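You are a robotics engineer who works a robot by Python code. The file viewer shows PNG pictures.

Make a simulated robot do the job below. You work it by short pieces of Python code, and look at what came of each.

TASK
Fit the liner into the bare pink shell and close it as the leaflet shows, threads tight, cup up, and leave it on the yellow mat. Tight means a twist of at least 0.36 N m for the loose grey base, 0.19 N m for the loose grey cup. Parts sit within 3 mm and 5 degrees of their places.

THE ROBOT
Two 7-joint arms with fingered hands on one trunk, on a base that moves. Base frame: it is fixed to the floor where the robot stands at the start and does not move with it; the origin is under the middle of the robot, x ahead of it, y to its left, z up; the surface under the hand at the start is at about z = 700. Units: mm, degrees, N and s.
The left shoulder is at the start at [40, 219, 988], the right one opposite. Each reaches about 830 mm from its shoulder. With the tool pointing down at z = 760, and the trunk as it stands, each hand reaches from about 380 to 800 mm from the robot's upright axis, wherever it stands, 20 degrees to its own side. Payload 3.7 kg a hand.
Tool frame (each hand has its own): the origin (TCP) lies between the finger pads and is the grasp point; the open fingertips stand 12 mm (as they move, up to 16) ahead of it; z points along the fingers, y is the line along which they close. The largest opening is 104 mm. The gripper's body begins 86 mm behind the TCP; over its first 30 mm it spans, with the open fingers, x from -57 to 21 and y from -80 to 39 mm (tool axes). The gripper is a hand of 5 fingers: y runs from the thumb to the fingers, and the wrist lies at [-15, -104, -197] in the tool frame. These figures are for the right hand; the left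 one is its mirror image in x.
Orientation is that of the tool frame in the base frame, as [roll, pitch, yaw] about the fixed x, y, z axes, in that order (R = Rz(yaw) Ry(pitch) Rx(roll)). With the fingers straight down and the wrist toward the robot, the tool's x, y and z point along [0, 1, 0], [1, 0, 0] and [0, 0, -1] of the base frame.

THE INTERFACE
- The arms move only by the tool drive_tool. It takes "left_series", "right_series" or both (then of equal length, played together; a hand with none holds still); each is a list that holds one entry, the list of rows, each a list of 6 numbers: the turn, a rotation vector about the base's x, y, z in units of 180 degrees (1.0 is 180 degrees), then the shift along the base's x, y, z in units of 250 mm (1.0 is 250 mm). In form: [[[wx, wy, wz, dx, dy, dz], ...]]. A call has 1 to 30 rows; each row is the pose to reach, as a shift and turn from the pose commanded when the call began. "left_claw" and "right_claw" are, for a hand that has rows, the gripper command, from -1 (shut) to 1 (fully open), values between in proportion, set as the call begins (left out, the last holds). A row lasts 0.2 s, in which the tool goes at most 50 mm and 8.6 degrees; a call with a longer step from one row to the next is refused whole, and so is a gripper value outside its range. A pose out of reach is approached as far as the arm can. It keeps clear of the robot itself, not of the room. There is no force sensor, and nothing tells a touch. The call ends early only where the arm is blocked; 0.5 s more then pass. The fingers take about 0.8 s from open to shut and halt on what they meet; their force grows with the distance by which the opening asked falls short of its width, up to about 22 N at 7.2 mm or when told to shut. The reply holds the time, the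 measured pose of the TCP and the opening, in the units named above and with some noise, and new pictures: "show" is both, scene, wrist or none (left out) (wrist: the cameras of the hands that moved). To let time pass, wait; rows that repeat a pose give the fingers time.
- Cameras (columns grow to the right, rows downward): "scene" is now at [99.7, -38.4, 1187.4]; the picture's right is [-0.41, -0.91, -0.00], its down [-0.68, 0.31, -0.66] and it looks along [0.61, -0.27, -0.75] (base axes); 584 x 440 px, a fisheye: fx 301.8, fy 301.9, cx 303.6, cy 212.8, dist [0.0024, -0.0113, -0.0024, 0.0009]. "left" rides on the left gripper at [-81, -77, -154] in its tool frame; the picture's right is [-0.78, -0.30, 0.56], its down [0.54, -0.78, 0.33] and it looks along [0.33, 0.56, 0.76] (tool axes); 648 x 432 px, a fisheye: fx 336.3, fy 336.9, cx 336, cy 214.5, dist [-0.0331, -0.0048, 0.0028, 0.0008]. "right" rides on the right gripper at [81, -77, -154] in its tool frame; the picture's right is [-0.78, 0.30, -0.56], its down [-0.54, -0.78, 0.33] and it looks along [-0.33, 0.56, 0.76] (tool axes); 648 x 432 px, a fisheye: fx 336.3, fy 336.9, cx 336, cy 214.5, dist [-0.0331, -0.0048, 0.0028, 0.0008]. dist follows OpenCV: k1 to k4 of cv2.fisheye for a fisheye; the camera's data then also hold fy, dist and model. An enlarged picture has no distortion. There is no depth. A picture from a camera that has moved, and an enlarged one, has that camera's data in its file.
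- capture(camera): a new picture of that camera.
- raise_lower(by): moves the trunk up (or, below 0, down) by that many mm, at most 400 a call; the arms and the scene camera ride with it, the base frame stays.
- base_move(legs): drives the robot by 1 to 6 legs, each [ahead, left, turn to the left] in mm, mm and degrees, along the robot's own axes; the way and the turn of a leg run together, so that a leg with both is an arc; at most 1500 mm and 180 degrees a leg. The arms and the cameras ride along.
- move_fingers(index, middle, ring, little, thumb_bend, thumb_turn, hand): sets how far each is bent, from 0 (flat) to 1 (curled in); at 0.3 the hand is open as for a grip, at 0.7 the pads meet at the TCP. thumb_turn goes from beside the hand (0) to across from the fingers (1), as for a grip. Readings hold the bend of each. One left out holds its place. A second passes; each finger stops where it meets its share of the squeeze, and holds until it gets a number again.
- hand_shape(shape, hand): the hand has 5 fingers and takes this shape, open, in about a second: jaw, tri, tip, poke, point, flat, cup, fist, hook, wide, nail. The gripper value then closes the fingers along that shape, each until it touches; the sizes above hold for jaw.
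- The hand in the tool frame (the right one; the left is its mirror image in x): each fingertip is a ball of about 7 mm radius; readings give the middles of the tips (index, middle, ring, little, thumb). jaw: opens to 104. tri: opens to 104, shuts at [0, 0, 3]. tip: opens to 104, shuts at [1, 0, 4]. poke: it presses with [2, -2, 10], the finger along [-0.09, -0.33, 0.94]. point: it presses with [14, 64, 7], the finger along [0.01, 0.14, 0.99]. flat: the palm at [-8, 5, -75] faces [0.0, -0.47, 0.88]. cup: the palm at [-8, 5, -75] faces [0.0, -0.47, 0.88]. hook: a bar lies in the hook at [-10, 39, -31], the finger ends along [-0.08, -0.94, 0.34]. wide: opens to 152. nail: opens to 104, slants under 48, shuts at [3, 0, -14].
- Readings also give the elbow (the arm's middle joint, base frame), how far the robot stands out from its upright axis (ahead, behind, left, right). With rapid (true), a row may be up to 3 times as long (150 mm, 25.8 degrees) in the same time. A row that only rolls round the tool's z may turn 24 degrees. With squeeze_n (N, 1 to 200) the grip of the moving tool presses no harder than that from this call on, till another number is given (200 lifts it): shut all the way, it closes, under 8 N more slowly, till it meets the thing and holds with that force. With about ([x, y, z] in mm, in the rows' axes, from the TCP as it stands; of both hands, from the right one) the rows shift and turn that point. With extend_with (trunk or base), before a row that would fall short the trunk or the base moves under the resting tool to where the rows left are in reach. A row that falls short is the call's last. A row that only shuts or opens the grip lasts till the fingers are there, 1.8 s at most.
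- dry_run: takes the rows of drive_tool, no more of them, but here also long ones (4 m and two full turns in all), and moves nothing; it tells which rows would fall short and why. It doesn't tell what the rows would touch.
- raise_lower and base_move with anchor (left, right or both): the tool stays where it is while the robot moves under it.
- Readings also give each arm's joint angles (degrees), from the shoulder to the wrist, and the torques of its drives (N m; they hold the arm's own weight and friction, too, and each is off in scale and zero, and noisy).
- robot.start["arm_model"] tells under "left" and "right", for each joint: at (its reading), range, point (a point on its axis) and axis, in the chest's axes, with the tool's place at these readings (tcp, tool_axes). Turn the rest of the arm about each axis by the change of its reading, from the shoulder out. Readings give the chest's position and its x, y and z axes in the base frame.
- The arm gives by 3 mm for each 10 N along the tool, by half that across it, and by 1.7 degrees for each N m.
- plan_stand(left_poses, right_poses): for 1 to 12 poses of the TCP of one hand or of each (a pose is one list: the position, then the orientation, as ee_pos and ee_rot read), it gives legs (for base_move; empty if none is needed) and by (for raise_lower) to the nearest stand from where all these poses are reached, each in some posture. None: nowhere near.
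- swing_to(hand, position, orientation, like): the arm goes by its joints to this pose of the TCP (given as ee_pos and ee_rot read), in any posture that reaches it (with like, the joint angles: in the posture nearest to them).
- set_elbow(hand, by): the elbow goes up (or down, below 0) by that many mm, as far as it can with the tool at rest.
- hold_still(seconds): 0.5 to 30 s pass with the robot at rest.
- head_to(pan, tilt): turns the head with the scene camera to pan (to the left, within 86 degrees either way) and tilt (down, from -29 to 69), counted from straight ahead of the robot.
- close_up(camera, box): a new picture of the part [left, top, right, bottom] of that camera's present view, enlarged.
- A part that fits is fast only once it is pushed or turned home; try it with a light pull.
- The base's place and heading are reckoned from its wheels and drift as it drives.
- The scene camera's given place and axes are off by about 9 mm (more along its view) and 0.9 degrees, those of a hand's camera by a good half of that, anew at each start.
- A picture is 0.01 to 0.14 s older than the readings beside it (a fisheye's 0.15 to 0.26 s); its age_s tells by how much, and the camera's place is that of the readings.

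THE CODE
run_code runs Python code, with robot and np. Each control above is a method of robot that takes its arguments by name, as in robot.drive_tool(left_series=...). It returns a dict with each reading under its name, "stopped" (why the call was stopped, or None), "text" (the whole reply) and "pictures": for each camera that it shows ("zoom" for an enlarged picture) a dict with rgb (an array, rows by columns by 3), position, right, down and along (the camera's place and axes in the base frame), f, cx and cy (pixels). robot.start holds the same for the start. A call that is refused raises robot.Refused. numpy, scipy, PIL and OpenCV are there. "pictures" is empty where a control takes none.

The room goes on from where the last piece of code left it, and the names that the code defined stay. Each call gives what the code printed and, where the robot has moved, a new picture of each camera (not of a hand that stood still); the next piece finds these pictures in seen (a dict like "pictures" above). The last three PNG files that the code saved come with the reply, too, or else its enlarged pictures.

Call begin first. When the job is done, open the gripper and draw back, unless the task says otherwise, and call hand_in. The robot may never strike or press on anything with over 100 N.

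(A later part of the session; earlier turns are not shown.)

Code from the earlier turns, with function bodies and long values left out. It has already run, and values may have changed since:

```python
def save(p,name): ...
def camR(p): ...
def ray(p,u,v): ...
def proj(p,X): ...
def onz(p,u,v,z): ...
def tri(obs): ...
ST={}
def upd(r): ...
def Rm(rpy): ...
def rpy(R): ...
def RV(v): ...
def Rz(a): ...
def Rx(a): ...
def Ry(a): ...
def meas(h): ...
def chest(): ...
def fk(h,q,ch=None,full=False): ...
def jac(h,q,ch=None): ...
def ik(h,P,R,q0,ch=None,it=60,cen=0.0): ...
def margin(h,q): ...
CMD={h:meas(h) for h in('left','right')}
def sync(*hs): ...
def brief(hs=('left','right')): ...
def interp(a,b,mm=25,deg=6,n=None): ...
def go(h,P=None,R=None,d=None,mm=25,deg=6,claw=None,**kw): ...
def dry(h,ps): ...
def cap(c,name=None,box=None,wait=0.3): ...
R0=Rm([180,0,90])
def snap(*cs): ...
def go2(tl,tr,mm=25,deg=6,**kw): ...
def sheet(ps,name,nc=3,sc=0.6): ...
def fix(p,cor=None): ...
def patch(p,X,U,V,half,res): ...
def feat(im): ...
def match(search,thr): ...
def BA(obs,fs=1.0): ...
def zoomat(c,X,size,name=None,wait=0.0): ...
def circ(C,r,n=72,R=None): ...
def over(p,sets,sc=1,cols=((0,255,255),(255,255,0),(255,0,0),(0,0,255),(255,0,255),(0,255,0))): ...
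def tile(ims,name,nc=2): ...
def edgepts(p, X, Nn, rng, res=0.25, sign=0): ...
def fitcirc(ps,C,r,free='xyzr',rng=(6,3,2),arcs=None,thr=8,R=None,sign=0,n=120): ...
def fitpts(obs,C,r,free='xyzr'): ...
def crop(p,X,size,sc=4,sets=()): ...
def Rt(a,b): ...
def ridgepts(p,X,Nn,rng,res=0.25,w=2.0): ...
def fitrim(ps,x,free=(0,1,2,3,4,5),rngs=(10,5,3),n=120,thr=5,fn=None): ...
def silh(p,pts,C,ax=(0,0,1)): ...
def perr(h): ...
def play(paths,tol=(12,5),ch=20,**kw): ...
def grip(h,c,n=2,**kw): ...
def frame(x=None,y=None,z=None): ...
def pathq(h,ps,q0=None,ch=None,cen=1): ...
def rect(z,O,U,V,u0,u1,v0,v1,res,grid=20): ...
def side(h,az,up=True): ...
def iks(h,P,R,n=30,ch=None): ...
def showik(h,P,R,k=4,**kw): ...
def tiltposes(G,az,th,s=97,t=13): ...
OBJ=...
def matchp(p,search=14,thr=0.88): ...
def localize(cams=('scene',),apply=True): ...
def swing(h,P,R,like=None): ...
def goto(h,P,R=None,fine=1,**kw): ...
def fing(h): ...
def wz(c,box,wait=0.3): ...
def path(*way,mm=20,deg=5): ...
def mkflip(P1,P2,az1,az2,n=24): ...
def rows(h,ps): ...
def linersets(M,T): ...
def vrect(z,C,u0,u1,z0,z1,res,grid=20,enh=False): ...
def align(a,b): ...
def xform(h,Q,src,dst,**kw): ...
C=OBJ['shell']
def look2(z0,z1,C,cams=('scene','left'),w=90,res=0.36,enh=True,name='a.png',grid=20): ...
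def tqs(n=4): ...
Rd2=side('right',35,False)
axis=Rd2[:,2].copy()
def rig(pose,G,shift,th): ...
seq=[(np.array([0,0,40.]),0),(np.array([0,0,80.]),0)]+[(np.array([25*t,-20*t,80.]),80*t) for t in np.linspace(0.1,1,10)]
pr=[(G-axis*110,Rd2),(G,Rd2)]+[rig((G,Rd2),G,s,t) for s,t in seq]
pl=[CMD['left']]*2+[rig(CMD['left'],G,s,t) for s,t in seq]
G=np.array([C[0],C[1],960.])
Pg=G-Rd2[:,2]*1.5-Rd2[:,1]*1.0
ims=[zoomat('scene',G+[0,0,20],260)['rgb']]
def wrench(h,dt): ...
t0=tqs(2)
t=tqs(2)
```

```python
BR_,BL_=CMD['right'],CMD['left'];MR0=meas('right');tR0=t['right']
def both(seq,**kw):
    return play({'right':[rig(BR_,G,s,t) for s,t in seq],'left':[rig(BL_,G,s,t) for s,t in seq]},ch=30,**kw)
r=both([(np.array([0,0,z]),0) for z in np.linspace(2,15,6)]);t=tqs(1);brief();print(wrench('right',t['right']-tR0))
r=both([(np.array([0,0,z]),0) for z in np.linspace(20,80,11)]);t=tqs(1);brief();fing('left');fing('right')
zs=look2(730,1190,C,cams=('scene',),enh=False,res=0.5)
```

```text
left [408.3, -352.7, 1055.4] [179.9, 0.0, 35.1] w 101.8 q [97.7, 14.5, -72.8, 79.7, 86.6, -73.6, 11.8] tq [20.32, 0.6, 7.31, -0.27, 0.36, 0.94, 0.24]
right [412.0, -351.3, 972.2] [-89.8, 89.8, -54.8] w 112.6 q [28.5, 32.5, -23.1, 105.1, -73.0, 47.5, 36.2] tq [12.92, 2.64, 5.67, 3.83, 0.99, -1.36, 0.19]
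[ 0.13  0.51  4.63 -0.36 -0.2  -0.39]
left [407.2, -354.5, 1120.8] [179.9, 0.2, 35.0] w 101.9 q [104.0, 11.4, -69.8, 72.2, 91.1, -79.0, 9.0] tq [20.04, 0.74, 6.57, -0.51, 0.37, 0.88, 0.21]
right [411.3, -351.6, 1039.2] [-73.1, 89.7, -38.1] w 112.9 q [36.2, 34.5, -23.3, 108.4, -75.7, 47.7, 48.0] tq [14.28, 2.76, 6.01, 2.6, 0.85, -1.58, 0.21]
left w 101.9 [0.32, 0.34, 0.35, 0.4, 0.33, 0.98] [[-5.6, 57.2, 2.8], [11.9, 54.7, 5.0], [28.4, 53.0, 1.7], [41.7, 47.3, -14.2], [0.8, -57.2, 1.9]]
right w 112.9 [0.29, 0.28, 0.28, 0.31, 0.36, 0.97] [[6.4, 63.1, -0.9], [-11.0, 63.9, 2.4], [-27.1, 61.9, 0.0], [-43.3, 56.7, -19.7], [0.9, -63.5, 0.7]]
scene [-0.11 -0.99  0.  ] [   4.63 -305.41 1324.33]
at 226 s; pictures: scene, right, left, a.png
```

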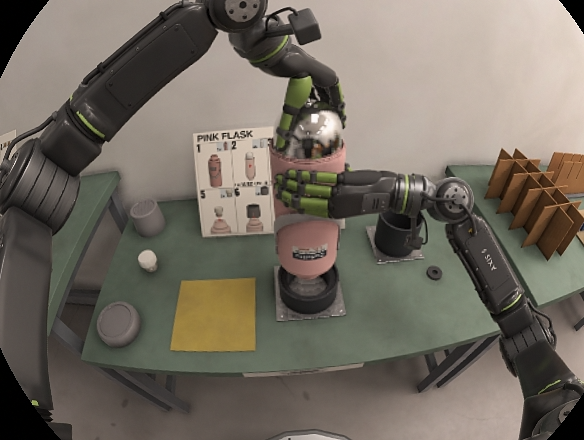

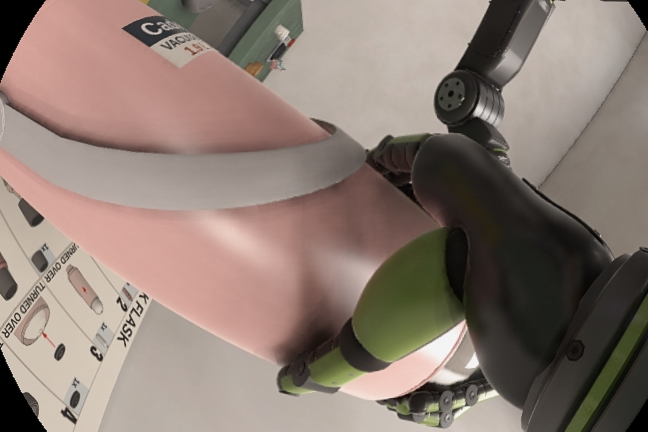

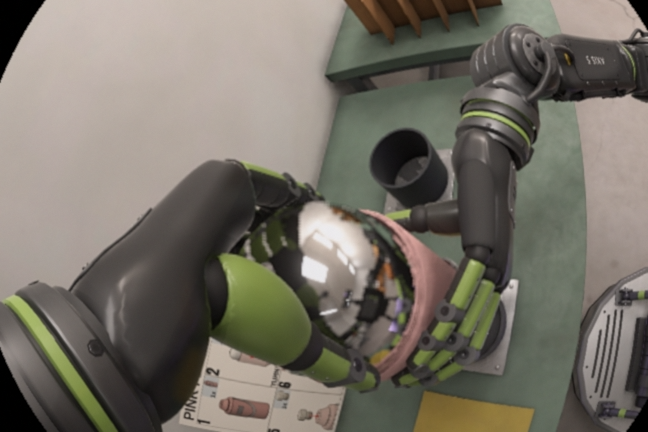

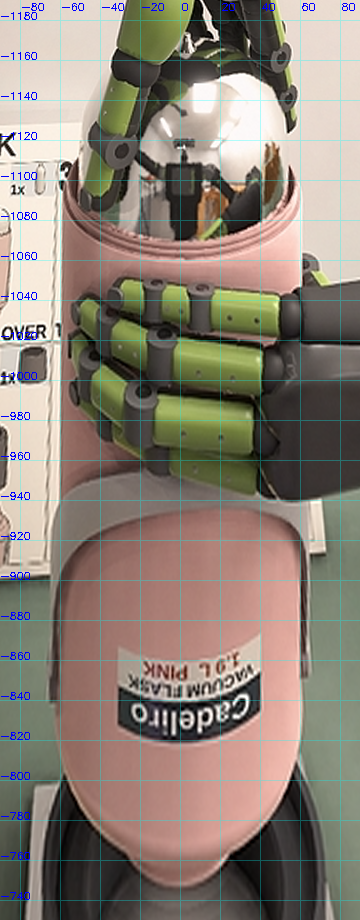

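```python
def sh(th): 
    t=th/80;return (np.array([25*t,-20*t,80+10*min(1,th/10)-25*max(0,(th-25)/55)]),th)
r=both([sh(a) for a in np.linspace(1,40,24)]);t=tqs(1);brief();fing('left');fing('right')
P,R=meas('right');z=zoomat('scene',P+R[:,0]*50,450,None,0.2);save(z,'a.png')
```

```text
left [390.1, -320.8, 1106.6] [140.0, 0.1, 35.1] w 102.6 q [81.3, 37.9, -61.7, 112.1, 64.8, -40.6, 25.5] tq [17.14, 0.35, 7.48, 0.35, -0.24, 1.76, 0.22]
right [423.6, -360.7, 1042.3] [-89.7, 50.2, -54.4] w 112.9 q [51.8, 40.3, -34.2, 111.0, -94.1, 58.8, 41.5] tq [15.0, 3.05, 7.36, 0.89, -0.08, -1.57, 0.04]
left w 102.6 [0.32, 0.35, 0.35, 0.4, 0.34, 0.98] [[-5.1, 55.7, 3.8], [12.0, 52.2, 5.2], [27.8, 51.7, 2.1], [41.7, 47.3, -14.2], [0.8, -57.2, 1.9]]
right w 112.9 [0.29, 0.28, 0.28, 0.31, 0.36, 0.97] [[7.1, 63.8, -0.6], [-9.4, 64.3, 1.7], [-27.1, 61.9, 0.0], [-43.3, 56.7, -19.7], [0.9, -63.5, 0.7]]
at 232 s; pictures: scene, right, left, a.png
```

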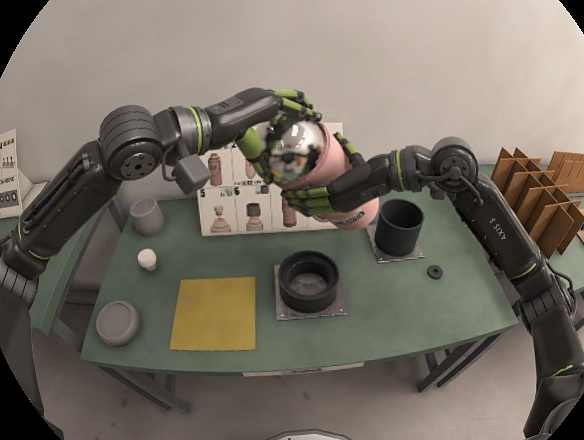

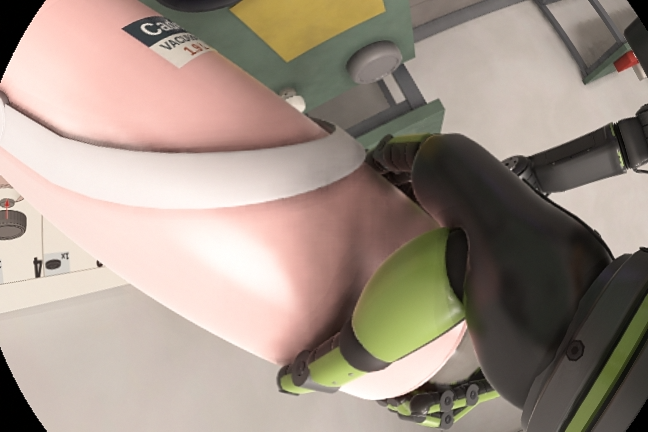

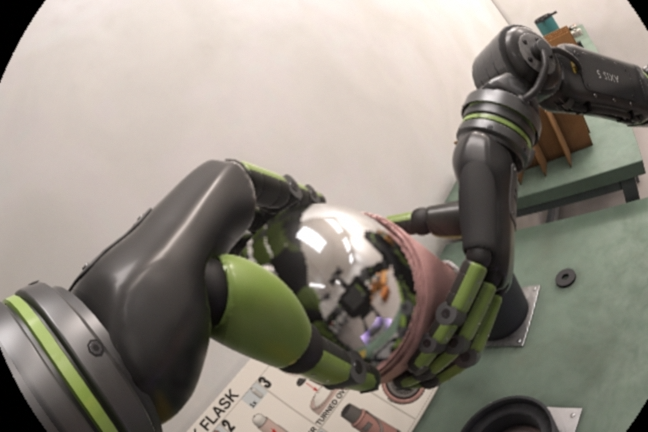

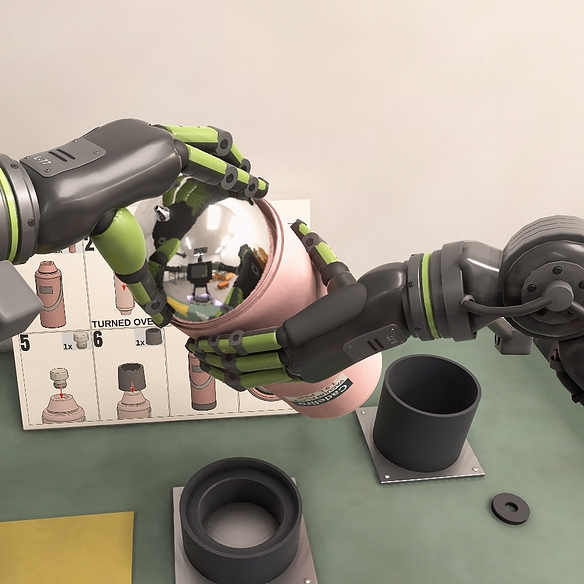

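```python
r=both([sh(a) for a in np.linspace(42,76,20)]);t=tqs(1);brief();fing('left');fing('right');print(ST['left_elbow'],ST['right_elbow'])
P,R=meas('right');z=zoomat('scene',P+R[:,0]*20,400,None,0.2);save(z,'a.png')
```

```text
left [384.2, -307.6, 1046.7] [104.3, 0.1, 34.9] w 102.6 q [37.7, 34.7, -44.8, 113.7, 28.7, 1.2, 25.3] tq [14.3, 2.56, 4.5, 4.03, 0.02, 1.38, 0.18]
right [434.9, -368.7, 1026.2] [-90.0, 14.2, -54.7] w 112.3 q [59.7, 41.6, -45.6, 116.2, -116.7, 67.2, 33.5] tq [16.99, 1.42, 8.15, 1.35, -0.65, -1.71, -0.11]
left w 102.6 [0.32, 0.35, 0.36, 0.4, 0.34, 0.98] [[-6.3, 55.3, 4.6], [10.8, 52.0, 5.0], [27.8, 51.7, 2.1], [41.7, 47.3, -14.2], [0.8, -57.2, 1.9]]
right w 112.3 [0.28, 0.28, 0.28, 0.32, 0.36, 0.96] [[7.1, 63.8, -0.6], [-10.8, 63.7, 1.7], [-27.1, 61.9, 0.0], [-42.1, 57.3, -19.4], [2.4, -63.0, -0.1]]
[95.0, 93.4, 899.1] [143.0, -713.6, 991.5]
at 237 s; pictures: scene, right, left, a.png
```

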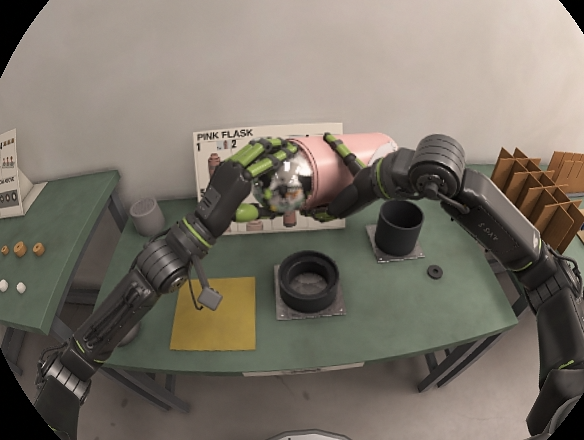

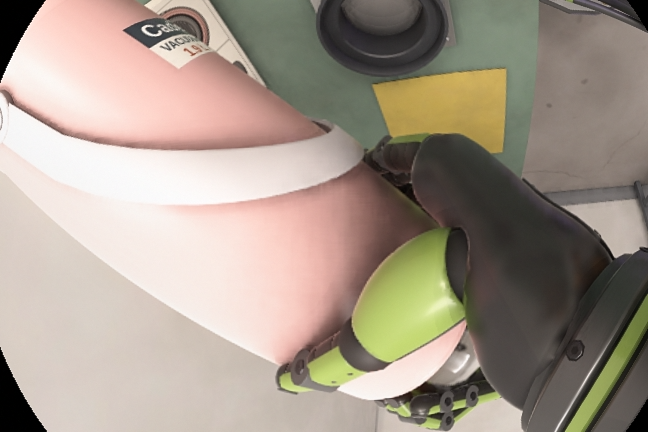

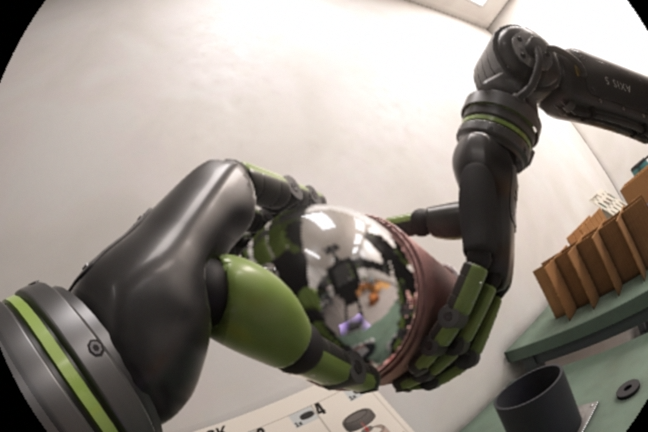

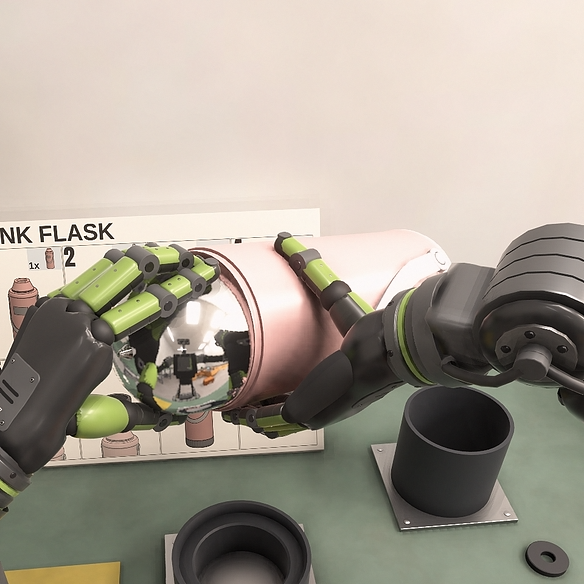

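```python
r=go('left',d=-CMD['left'][1][:,1]*6,mm=2);brief()
for cl in(0.28,0.4,0.5,0.75):
    r=grip('left',cl,4);fing('left');fing('right');print(ST['right_ee_pos'],ST['right_joint torques'])
P,R=meas('right');z=zoomat('scene',P+R[:,0]*20,400,None,0.2);save(z,'a.png')
```

```text
left [385.0, -305.8, 1043.7] [103.9, 0.0, 34.8] w 102.5 q [37.0, 34.8, -44.8, 113.4, 28.5, 2.5, 25.0] tq [10.9, 2.92, 3.26, 2.77, -0.14, 0.63, 0.09]
right [435.6, -369.1, 1023.6] [-90.2, 14.0, -54.6] w 111.6 q [59.7, 41.6, -45.8, 116.3, -117.0, 67.3, 33.5] tq [18.94, 1.84, 10.6, 1.23, -1.34, -2.47, 0.04]
left w 96.8 [0.3, 0.34, 0.34, 0.4, 0.34, 0.98] [[-4.4, 57.6, 3.2], [11.1, 54.9, 5.5], [28.3, 53.5, 2.0], [41.7, 47.3, -14.2], [-1.1, -55.5, 2.7]]
right w 111.6 [0.28, 0.27, 0.27, 0.31, 0.36, 0.97] [[7.4, 65.0, -1.9], [-10.8, 63.7, 1.7], [-26.6, 63.5, -0.6], [-42.2, 58.1, -20.4], [-0.2, -61.5, -0.5]]
[436.0, -368.9, 1024.7] [18.57, 1.54, 10.35, 1.18, -1.22, -2.65, 0.08]
left w 103.2 [0.3, 0.3, 0.31, 0.37, 0.14, 0.97] [[-4.9, 60.5, 0.5], [10.5, 59.7, 3.1], [28.3, 58.3, 0.1], [43.0, 50.7, -16.4], [0.7, -60.6, 0.8]]
right w 103.3 [0.28, 0.27, 0.28, 0.33, 0.37, 0.97] [[6.0, 66.0, -2.2], [-11.2, 65.2, 1.8], [-26.7, 61.7, -0.1], [-42.4, 54.8, -18.2], [1.0, -58.5, 2.2]]
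[436.2, -368.8, 1024.8] [18.07, 2.46, 9.69, 1.61, -1.11, -2.3, -0.07]
left w 114.3 [0.28, 0.28, 0.27, 0.25, 0.16, 0.97] [[-5.7, 63.5, 0.4], [11.1, 63.6, 1.2], [27.0, 64.1, -2.7], [43.0, 61.7, -23.3], [0.0, -64.0, -1.1]]
right w 103.2 [0.27, 0.27, 0.28, 0.34, 0.38, 0.96] [[7.1, 66.5, -1.8], [-12.0, 64.3, 1.1], [-26.7, 61.7, -0.1], [-41.9, 54.7, -18.2], [4.2, -57.8, 1.8]]
[435.3, -369.9, 1024.8] [17.44, 1.64, 8.46, 1.86, -0.96, -1.86, -0.45]
left w 133.2 [0.22, 0.22, 0.2, 0.11, 0.0, 1.0] [[-5.9, 72.6, -6.7], [10.5, 73.6, -4.5], [27.2, 74.0, -8.4], [42.1, 69.6, -29.8], [0.3, -74.1, -7.0]]
right w 102.5 [0.27, 0.27, 0.28, 0.33, 0.37, 0.97] [[7.0, 64.9, -1.2], [-10.1, 64.7, 1.7], [-25.6, 61.9, -0.3], [-41.6, 54.9, -18.3], [1.1, -58.1, 2.0]]
[435.2, -369.9, 1024.8] [17.52, 1.36, 8.83, 2.09, -0.91, -1.82, -0.42]
at 245 s; pictures: scene, right, left, a.png
```

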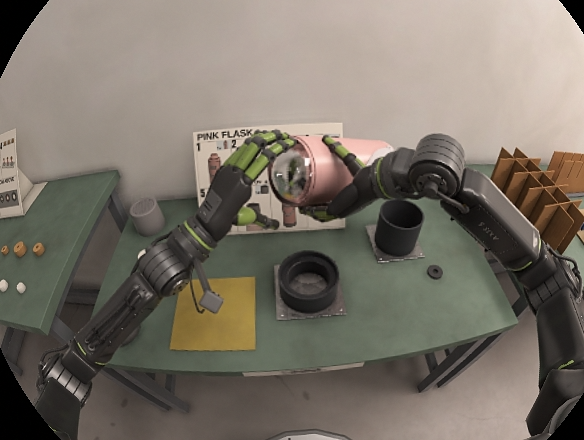

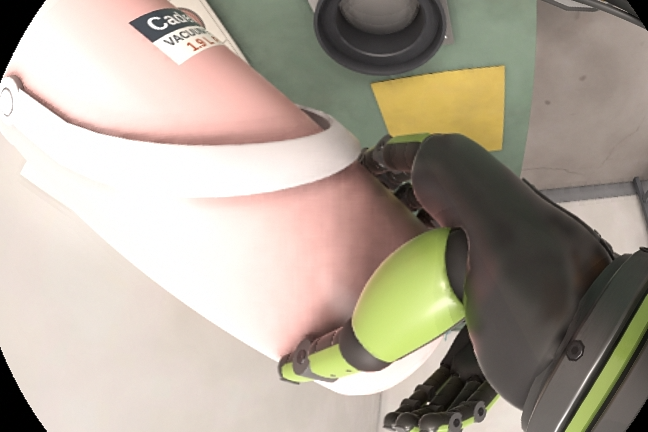

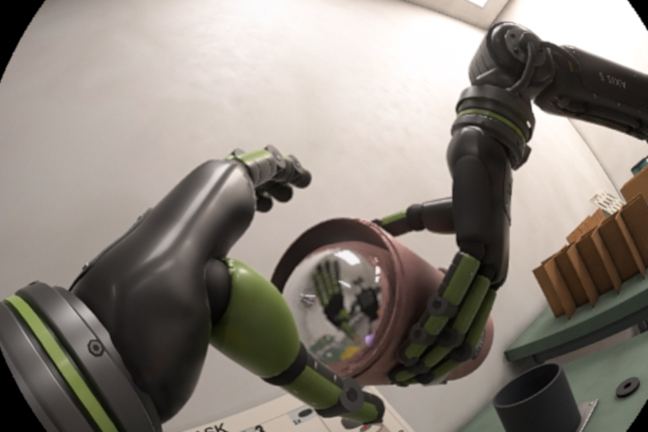

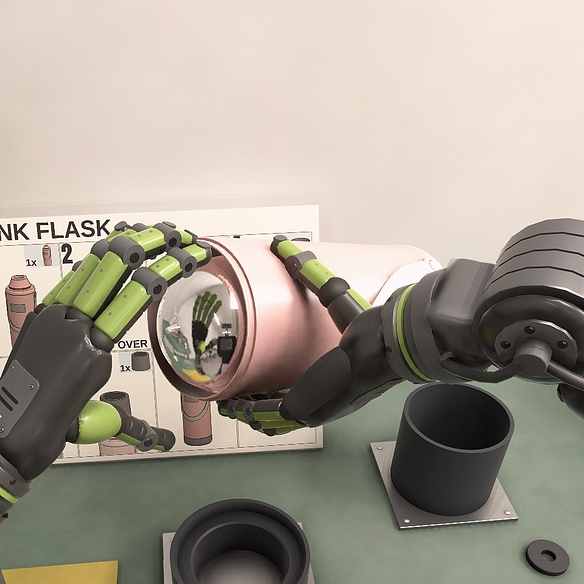

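```python
r=go('left',d=-CMD['left'][1][:,2]*110,mm=25,claw=1)
r=play({'right':[rig(BR_,G,*sh(a)) for a in np.linspace(74,0,26)[:-1]]+[rig(BR_,G,np.array([0,0,85.]),0)]},ch=30);t=tqs(1);brief();fing('right')
r=goto('left',[330,-60,1000],Rz(-70)@Ry(-60)@R0,fine=0,mm=35);upd(robot.hold_still(seconds=0.5));fing('right')
zs=look2(700,1160,C,cams=('scene','left'),enh=False,res=0.45)
```

```text
left [324.1, -219.8, 1067.8] [104.2, 0.0, 34.8] w 151.7 q [26.2, 54.2, -33.1, 128.0, 33.9, 6.3, 30.2] tq [10.05, 6.26, 4.56, 2.29, 0.0, 0.83, 0.14]
right [412.8, -352.6, 1044.0] [-104.3, 89.6, -69.2] w 102.1 q [38.1, 35.0, -24.0, 108.1, -75.4, 47.6, 49.3] tq [16.0, 1.96, 7.43, 4.24, 1.3, -1.92, -0.02]
right w 102.1 [0.29, 0.28, 0.3, 0.3, 0.36, 0.96] [[8.5, 63.2, -1.2], [-9.9, 62.5, 3.6], [-25.6, 59.6, -0.4], [-42.7, 58.1, -20.6], [1.9, -59.5, 0.8]]
right w 102.1 [0.29, 0.28, 0.3, 0.3, 0.37, 0.96] [[8.0, 62.9, -1.0], [-8.3, 62.0, 3.3], [-26.7, 59.9, -0.7], [-42.7, 58.1, -20.6], [3.3, -60.9, 1.7]]
scene [-0.11 -0.99  0.  ] [   3.22 -302.89 1320.15]
left [-0.88 -0.47  0.  ] [ 190.1    70.63 1014.43]
at 256 s; pictures: scene, right, left, a.png
```

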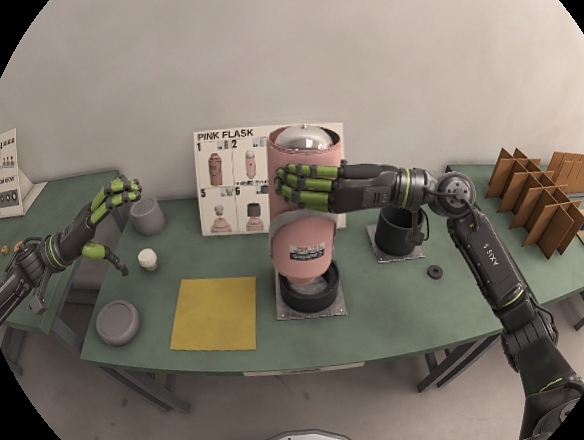

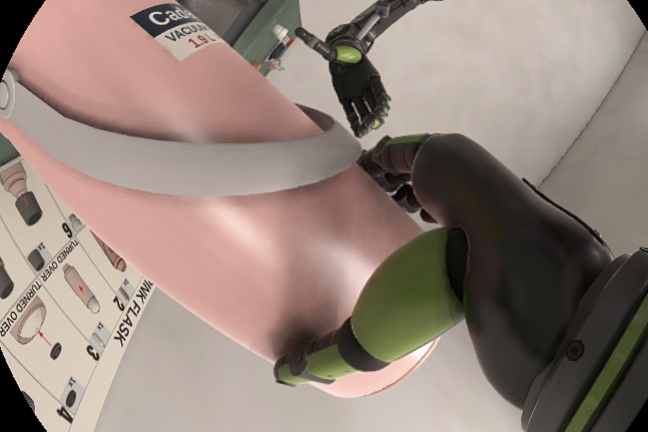

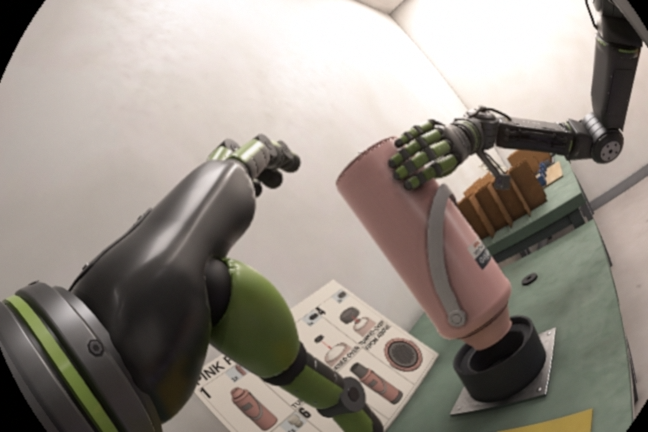

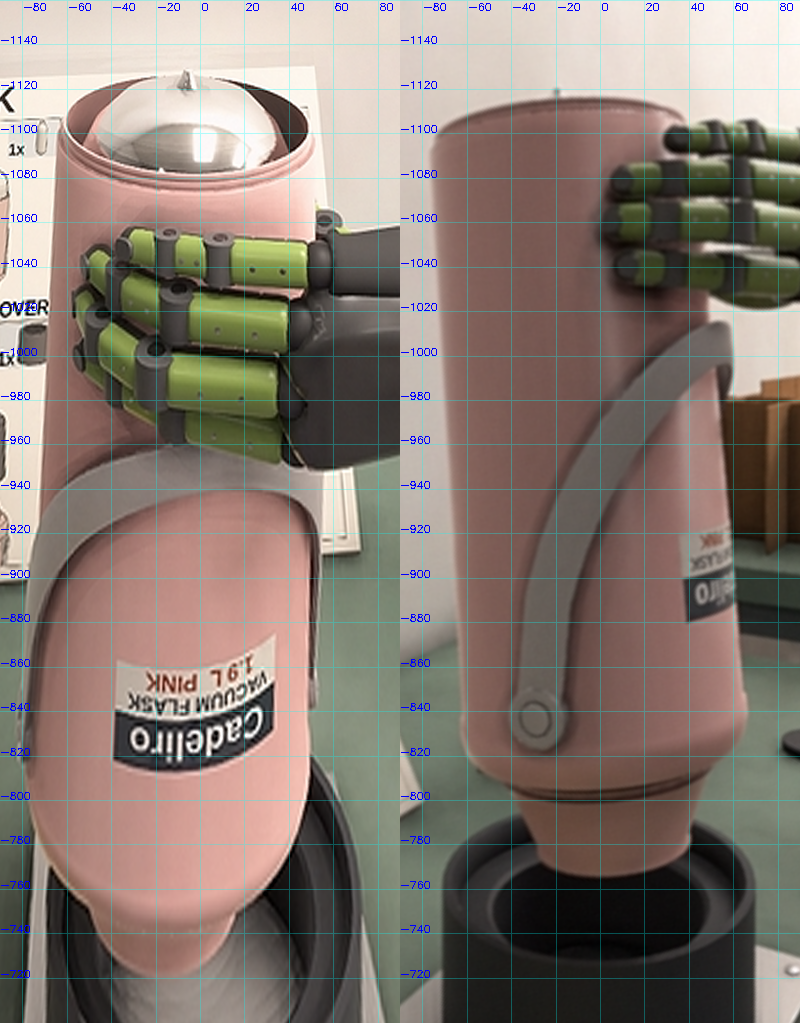

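```python
def solve2(U1,o1,U2,o2): return np.r_[np.linalg.solve([U1[:2],U2[:2]],[o1,o2]),0]
Us,Ulf=np.array([-.11,-.99,0]),np.array([-.88,-.47,0])
top=C*[1,1,0]+solve2(Us,-6,Ulf,-18)+[0,0,1104];bot=C*[1,1,0]+solve2(Us,-13.5,Ulf,2)+[0,0,840]
Q=align(top-bot,[0,0,1]);print(top,bot)
r=xform('right',Q,top,[C[0],C[1]+1.5,1080],mm=5,deg=1);upd(robot.hold_still(seconds=0.5));brief(['right']);fing('right')
zs=look2(700,1120,C,cams=('scene','left'),enh=False,res=0.42)
```

```text
[ 431.5  -344.77 1104.  ] [ 403.04 -334.03  840.  ]
right [400.5, -353.9, 1018.6] [-55.6, 83.5, -20.5] w 102.3 q [31.8, 35.6, -22.2, 110.2, -74.6, 47.2, 39.0] tq [15.34, 2.83, 6.84, 4.2, 1.36, -1.76, -0.07]
right w 102.3 [0.29, 0.28, 0.3, 0.3, 0.37, 0.96] [[9.4, 63.3, -1.1], [-8.3, 62.0, 3.3], [-25.4, 60.1, 0.2], [-42.7, 58.1, -20.6], [3.3, -60.9, 1.7]]
scene [-0.11 -0.99  0.  ] [   3.12 -302.99 1320.15]
left [-0.88 -0.47  0.  ] [ 190.1    70.63 1014.33]
at 258 s; pictures: scene, right, a.png
```

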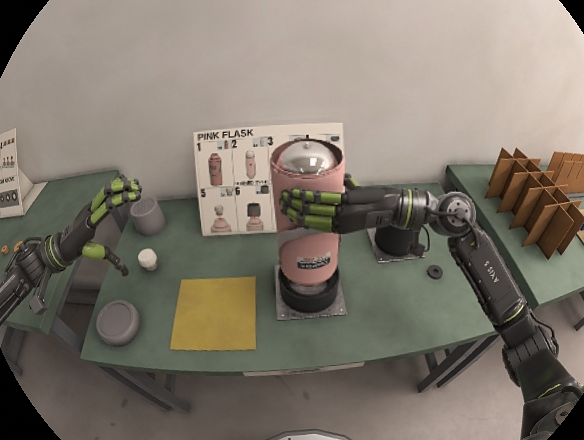

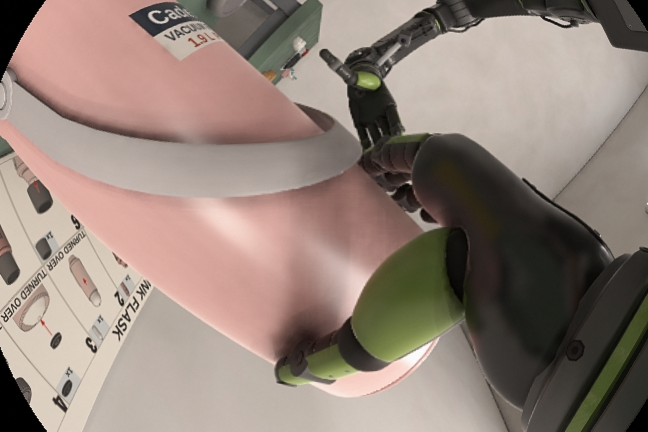

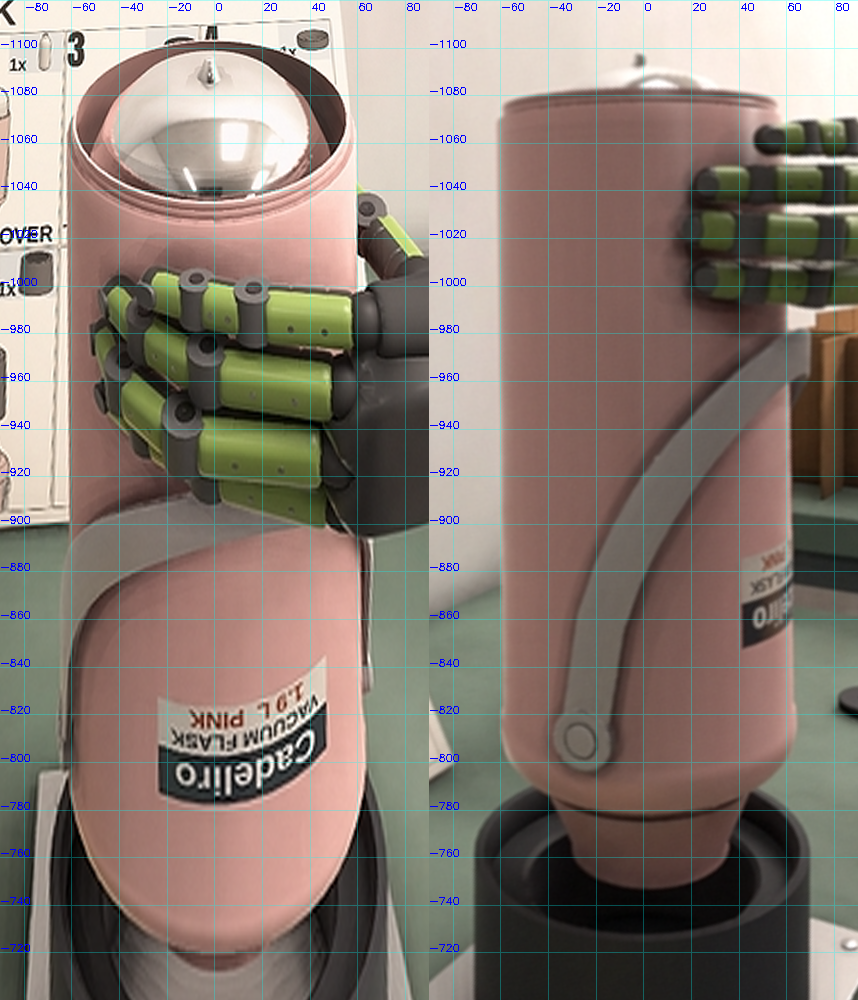

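```python
top=C*[1,1,0]+solve2(Us,-1,Ulf,-1.5)+[0,0,1077];bot=C*[1,1,0]+solve2(Us,0.5,Ulf,2.5)+[0,0,810]
r=xform('right',align(top-bot,[0,0,1]),top,[C[0]+0.3,C[1]+1.2,1060],mm=5,deg=1)
t0=tqs(1)
for dz in(-20,-12,-4,-3,-3,-3):
    r=go('right',d=[0,0,dz],mm=4);t=tqs(1);w=wrench('right',t['right']-t0['right']);print(dz,w,ST['right_ee_pos'])
    if w[2]<-6: break
zs=look2(700,1080,C,cams=('scene','left'),enh=False,res=0.42)
```

```text
-20 [-1.62  0.01 -0.55  0.07 -0.05 -0.13] [400.6, -356.0, 981.6]
-12 [-1.57  0.89  0.88 -0.17  0.11 -0.1 ] [400.2, -356.1, 970.3]
-4 [-0.47  1.72 -2.57  0.02 -0.07  0.09] [400.3, -356.5, 965.5]
-3 [-2.87  2.59 -9.2   0.06 -0.24 -0.43] [399.7, -356.2, 965.6]
scene [-0.11 -0.99  0.  ] [   1.71 -303.2  1322.65]
left [-0.88 -0.47  0.  ] [ 189.3    71.41 1013.92]
at 266 s; pictures: scene, right, a.png
```

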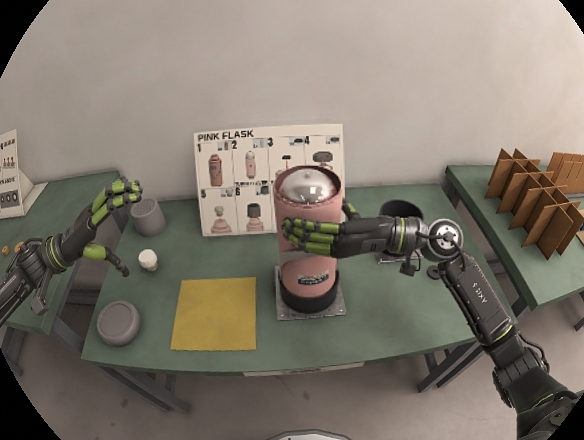

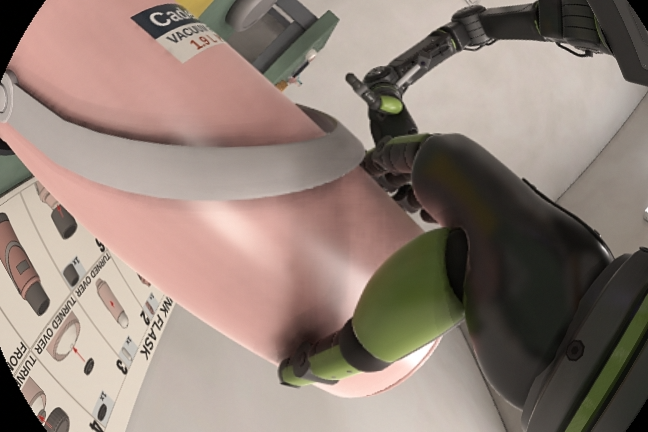

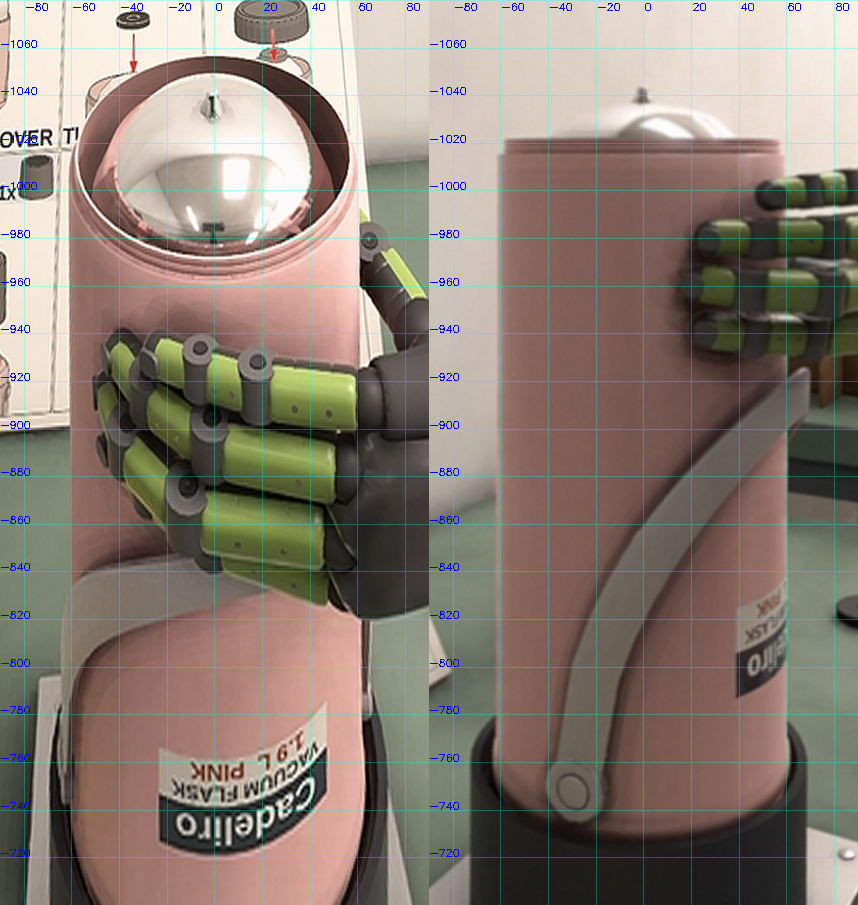

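```python
r=grip('right',0.6,3);r=grip('right',1,3)
r=go('right',d=-axis*110,mm=20);brief(['right'])
Pr=OBJ['ring'].copy()
r=go('right',[330,-560,980],mm=25)
Rr0=Rz(10)@R0
ps=interp(CMD['right'],(np.array([400,-680,860.]),Rr0),mm=25,deg=6);print(dry('right',ps+[(np.array([418,-689,715.]),Rr0)]))
print(pathq('right',ps+interp(ps[-1],(np.array([418,-689,715.]),Rr0)))[-1])
```

```text
right [311.1, -420.5, 963.4] [-51.8, 82.7, -16.8] w 151.6 q [2.2, 43.4, -4.3, 122.0, -61.9, 49.5, 21.9] tq [7.11, 5.72, 3.72, 2.74, 0.85, -0.51, 0.21]
every row is in reach
right fingertips at the last pose, as now bent (base frame): [[498.0, -670.0, 728.0], [502.0, -687.0, 727.0], [506.0, -703.0, 731.0], [502.0, -722.0, 751.0], [336.0, -705.0, 730.0]]
(array([-66.  , 129.33,  22.08,  83.8 ,  38.93,  -2.78,  79.69]), np.float64(97.03468102217367), np.float64(0.0))
at 273 s; pictures: scene, right
```

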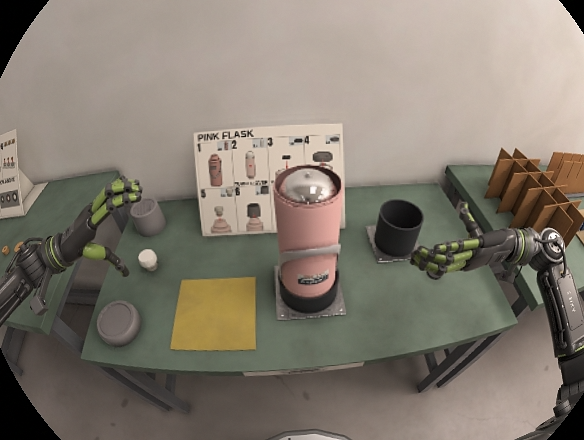

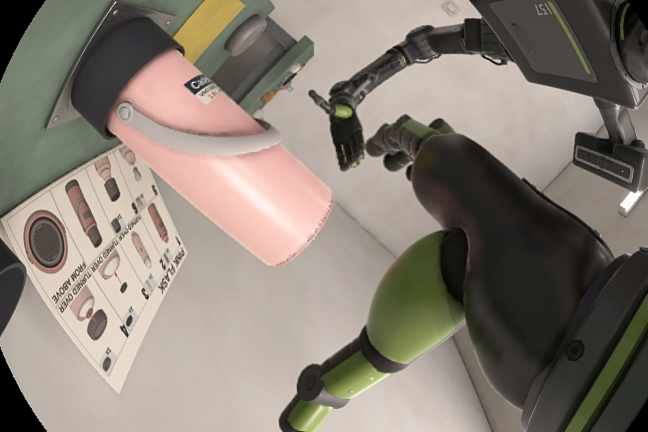

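```python
for nm,P,R in [('a',[400,-680,900],Rz(0)@R0),('b',[418,-689,720],Rz(0)@R0),('c',[413,-349,1070],Rz(40)@R0)]:
    print(nm);showik('right',P,R,n=16)
print(ST['right_joint angles'])
```

```text
a
   [ 35.  56. -14. 102.  53. -83.  18.] m 32.0 elbow [  44. -770.  967.]
   [-41. 119.  22. 102.  83. -33.  41.] m 25.0 elbow [  42. -784. 1216.]
   [ -38.  122.   17.  102.  -96.   30. -138.] m 25.0 elbow [  46. -776. 1229.]
   [  83.   75.  -84.  102. -111.   58. -147.] m 25.0 elbow [  26. -811. 1097.]
b
   [ 25.  52. -27.  86.  46. -54.  16.] m 58.0 elbow [  25. -754.  928.]
   [  72.   65. -101.   86.   56.  -31.   44.] m 46.0 elbow [  69. -789. 1055.]
   [ 19.  28.   5.  86.  30. -71.  -7.] m 44.0 elbow [  32. -662.  848.]
   [  74.   64. -104.   86. -124.   30. -135.] m 37.0 elbow [  71. -788. 1060.]
c
   [112.  33. -92.  91.  96. -65.  21.] m 50.0 elbow [ 180. -665. 1211.]
   [ 90.  28. -58.  91.  76. -87.  20.] m 28.0 elbow [ 213. -642. 1115.]
   [ 102.   32.  -77.   91.  -92.   75. -158.] m 14.0 elbow [ 196. -662. 1168.]
   [  70.    4.  -20.   91.   42. -115.    3.] m 0.0 elbow [ 228. -525. 1015.]
[0.9, 50.0, 12.8, 103.6, -44.9, 70.7, 13.1]
at 273 s; pictures: none, as the robot has not moved
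```

```python
r=swing('right',[380,-700,950],R0,[45,60,-25,105,60,-83,22])
upd(robot.hand_shape(shape='nail',hand='right'));fing('right')
r=goto('right',[400,-740,800],R0,mm=25)
upd(robot.head_to(pan=-30,tilt=50));upd(robot.hold_still(seconds=0.5))
zr=zoomat('right',Pr,80,'ring_r',0.2);zs_=zoomat('scene',Pr,80,'ring_s')
x,e=fitcirc([zr,zs_],Pr+[0,0,1],21,free='xyzr',rng=(14,8,4,2));print(x,e)
tile([over(z,[circ(x[:3],x[3]),circ(x[:3]*[1,1,0]+[0,0,701],x[3]),circ(x[:3],7,24)]) for z in(zr,zs_)],'a.png')
for cl in(0.2,0.0,-0.1,-0.2,-0.3,-0.4):
    r=grip('right',cl,4);print(cl,end=' ');fing('right')
```

```text
right [381.3, -700.0, 949.9] [179.8, 0.1, 89.8] w 151.6 q [41.2, 66.2, -19.1, 104.0, 62.9, -82.7, 20.8] tq [10.35, 8.29, 5.97, 1.03, -0.13, 0.89, 0.15]
right w 93.0 [0.3, 0.91, 0.92, 0.92, 0.34, 0.98] [[0.4, 60.2, 2.1], [-8.7, -3.0, -44.4], [-25.7, -6.5, -49.9], [-36.8, -8.0, -55.3], [2.2, -60.5, 0.8]]
[ 415.57 -690.81  705.48   22.04] (141, 0.22)
0.2 right w 62.4 [0.49, 0.93, 0.95, 0.96, 0.39, 1.0] [[0.5, 38.4, -3.6], [-9.1, -2.9, -46.9], [-25.0, -7.5, -54.9], [-35.5, -7.2, -62.2], [1.0, -39.4, -4.5]]
0.0 right w 52.0 [0.57, 0.93, 0.95, 0.96, 0.38, 1.0] [[-0.6, 34.3, -11.1], [-9.6, -3.6, -47.1], [-25.0, -7.5, -54.9], [-35.6, -8.4, -60.8], [0.9, -33.9, -11.6]]
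-0.1 right w 46.1 [0.61, 0.93, 0.95, 0.96, 0.39, 1.0] [[1.2, 30.5, -13.8], [-9.6, -3.6, -47.1], [-25.0, -7.5, -54.9], [-35.9, -8.3, -62.2], [-0.2, -31.0, -13.4]]
-0.2 right w 41.6 [0.64, 0.93, 0.95, 0.96, 0.42, 1.0] [[2.5, 28.5, -13.9], [-9.6, -3.6, -47.1], [-25.0, -7.5, -54.9], [-37.6, -8.3, -61.8], [1.2, -29.4, -15.3]]
-0.3 right w 35.7 [0.67, 0.93, 0.95, 0.96, 0.47, 1.0] [[2.1, 24.8, -13.9], [-9.3, -4.2, -48.0], [-25.0, -7.5, -54.9], [-35.4, -7.9, -61.8], [0.7, -26.6, -15.6]]
-0.4 right w 31.5 [0.7, 0.93, 0.95, 0.96, 0.5, 1.0] [[1.7, 23.0, -14.1], [-8.5, -3.3, -46.9], [-25.0, -7.5, -54.9], [-35.4, -7.9, -61.8], [2.4, -22.8, -15.2]]
at 291 s; pictures: scene, right, a.png
```

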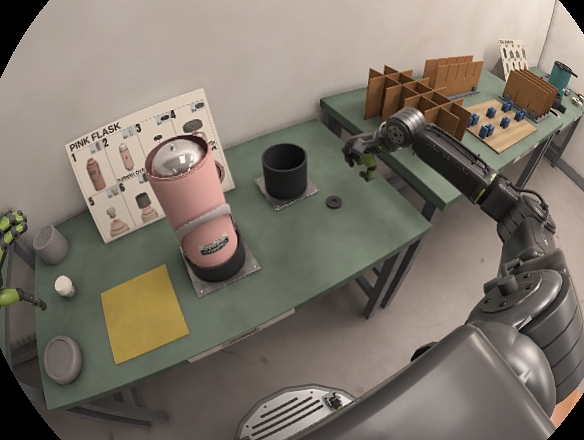

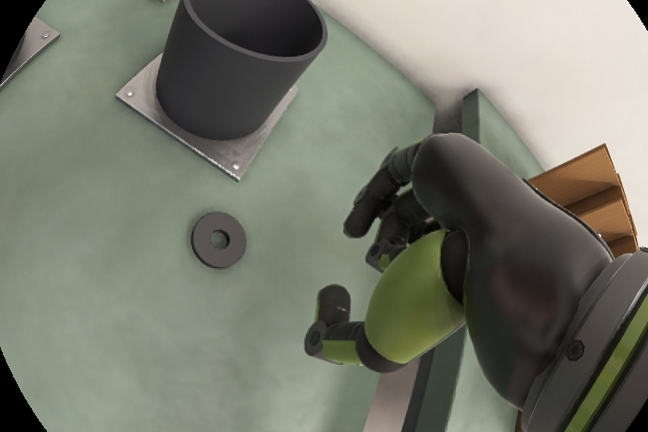

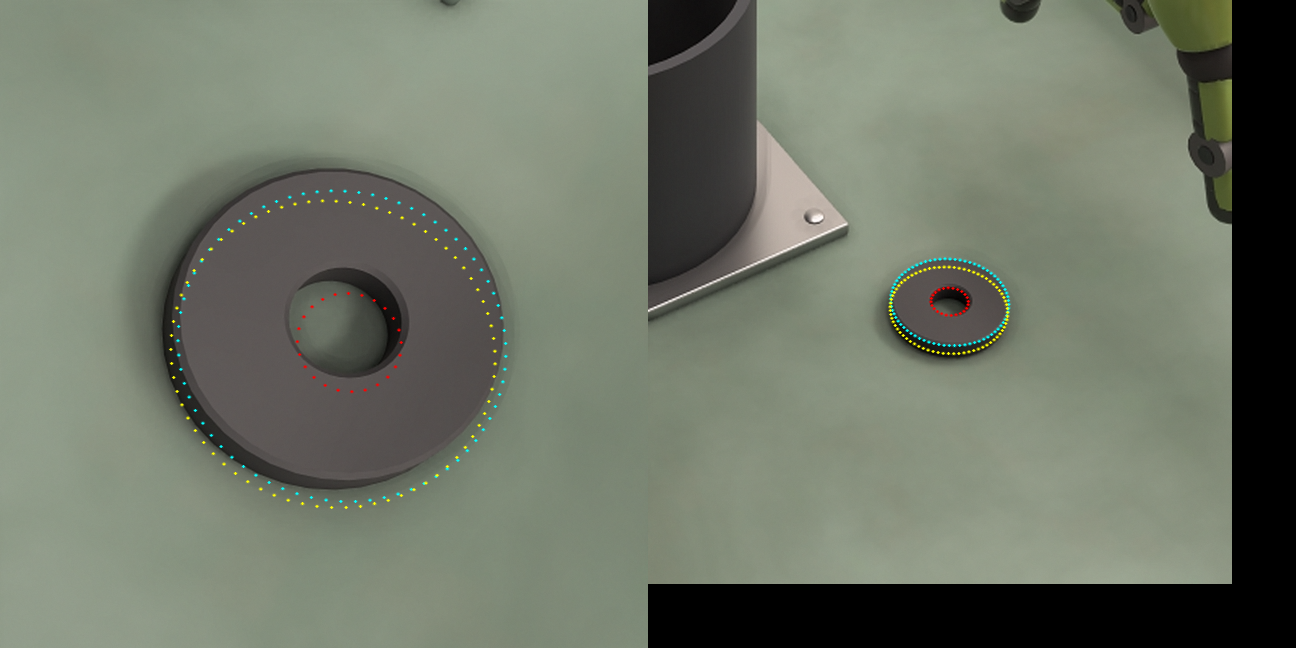

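```python
X,e=tri([(zr,346,321),(zs_,950-648,299)]);print(X,e,onz(zr,346,321,708),onz(zs_,302,299,708))
Pr=onz(zr,346,321,708)
r=grip('right',0.02,4);fing('right')
r=goto('right',[Pr[0],Pr[1]-0.5,735],R0,mm=15);upd(robot.hold_still(seconds=0.7));brief(['right'])
zr2=zoomat('right',Pr+[0,0,15],110,'ring_r2',0.2);zs2=zoomat('scene',Pr+[0,0,15],130,'ring_s2');P,R=meas('right')
tp=P+np.array(ST['right_fingertips'])[[0,4]]@R.T;print(tp)
tile([over(z,[circ(Pr,22),circ(Pr*[1,1,0]+[0,0,701],22),circ(Pr,8,24),tp]) for z in(zr2,zs2)],'a.png')
```

```text
[ 415.53 -689.37  708.41] [1.38 1.38] [ 416.92 -688.69  708.  ] [ 414.47 -690.15  708.  ]
right w 53.2 [0.55, 0.93, 0.95, 0.96, 0.38, 1.0] [[-0.3, 34.0, -9.3], [-8.5, -3.3, -46.9], [-25.0, -7.5, -54.9], [-35.4, -7.9, -61.8], [0.5, -34.6, -11.1]]
right [417.0, -689.9, 734.9] [179.9, 0.2, 89.9] w 53.2 q [24.6, 52.5, -26.1, 88.2, 45.8, -56.5, 17.2] tq [10.91, 9.69, 6.06, 2.89, -0.01, 0.84, 0.11]
[[ 450.98 -690.23  744.26]
 [ 382.38 -689.3   745.94]]
at 295 s; pictures: scene, right, a.png
```

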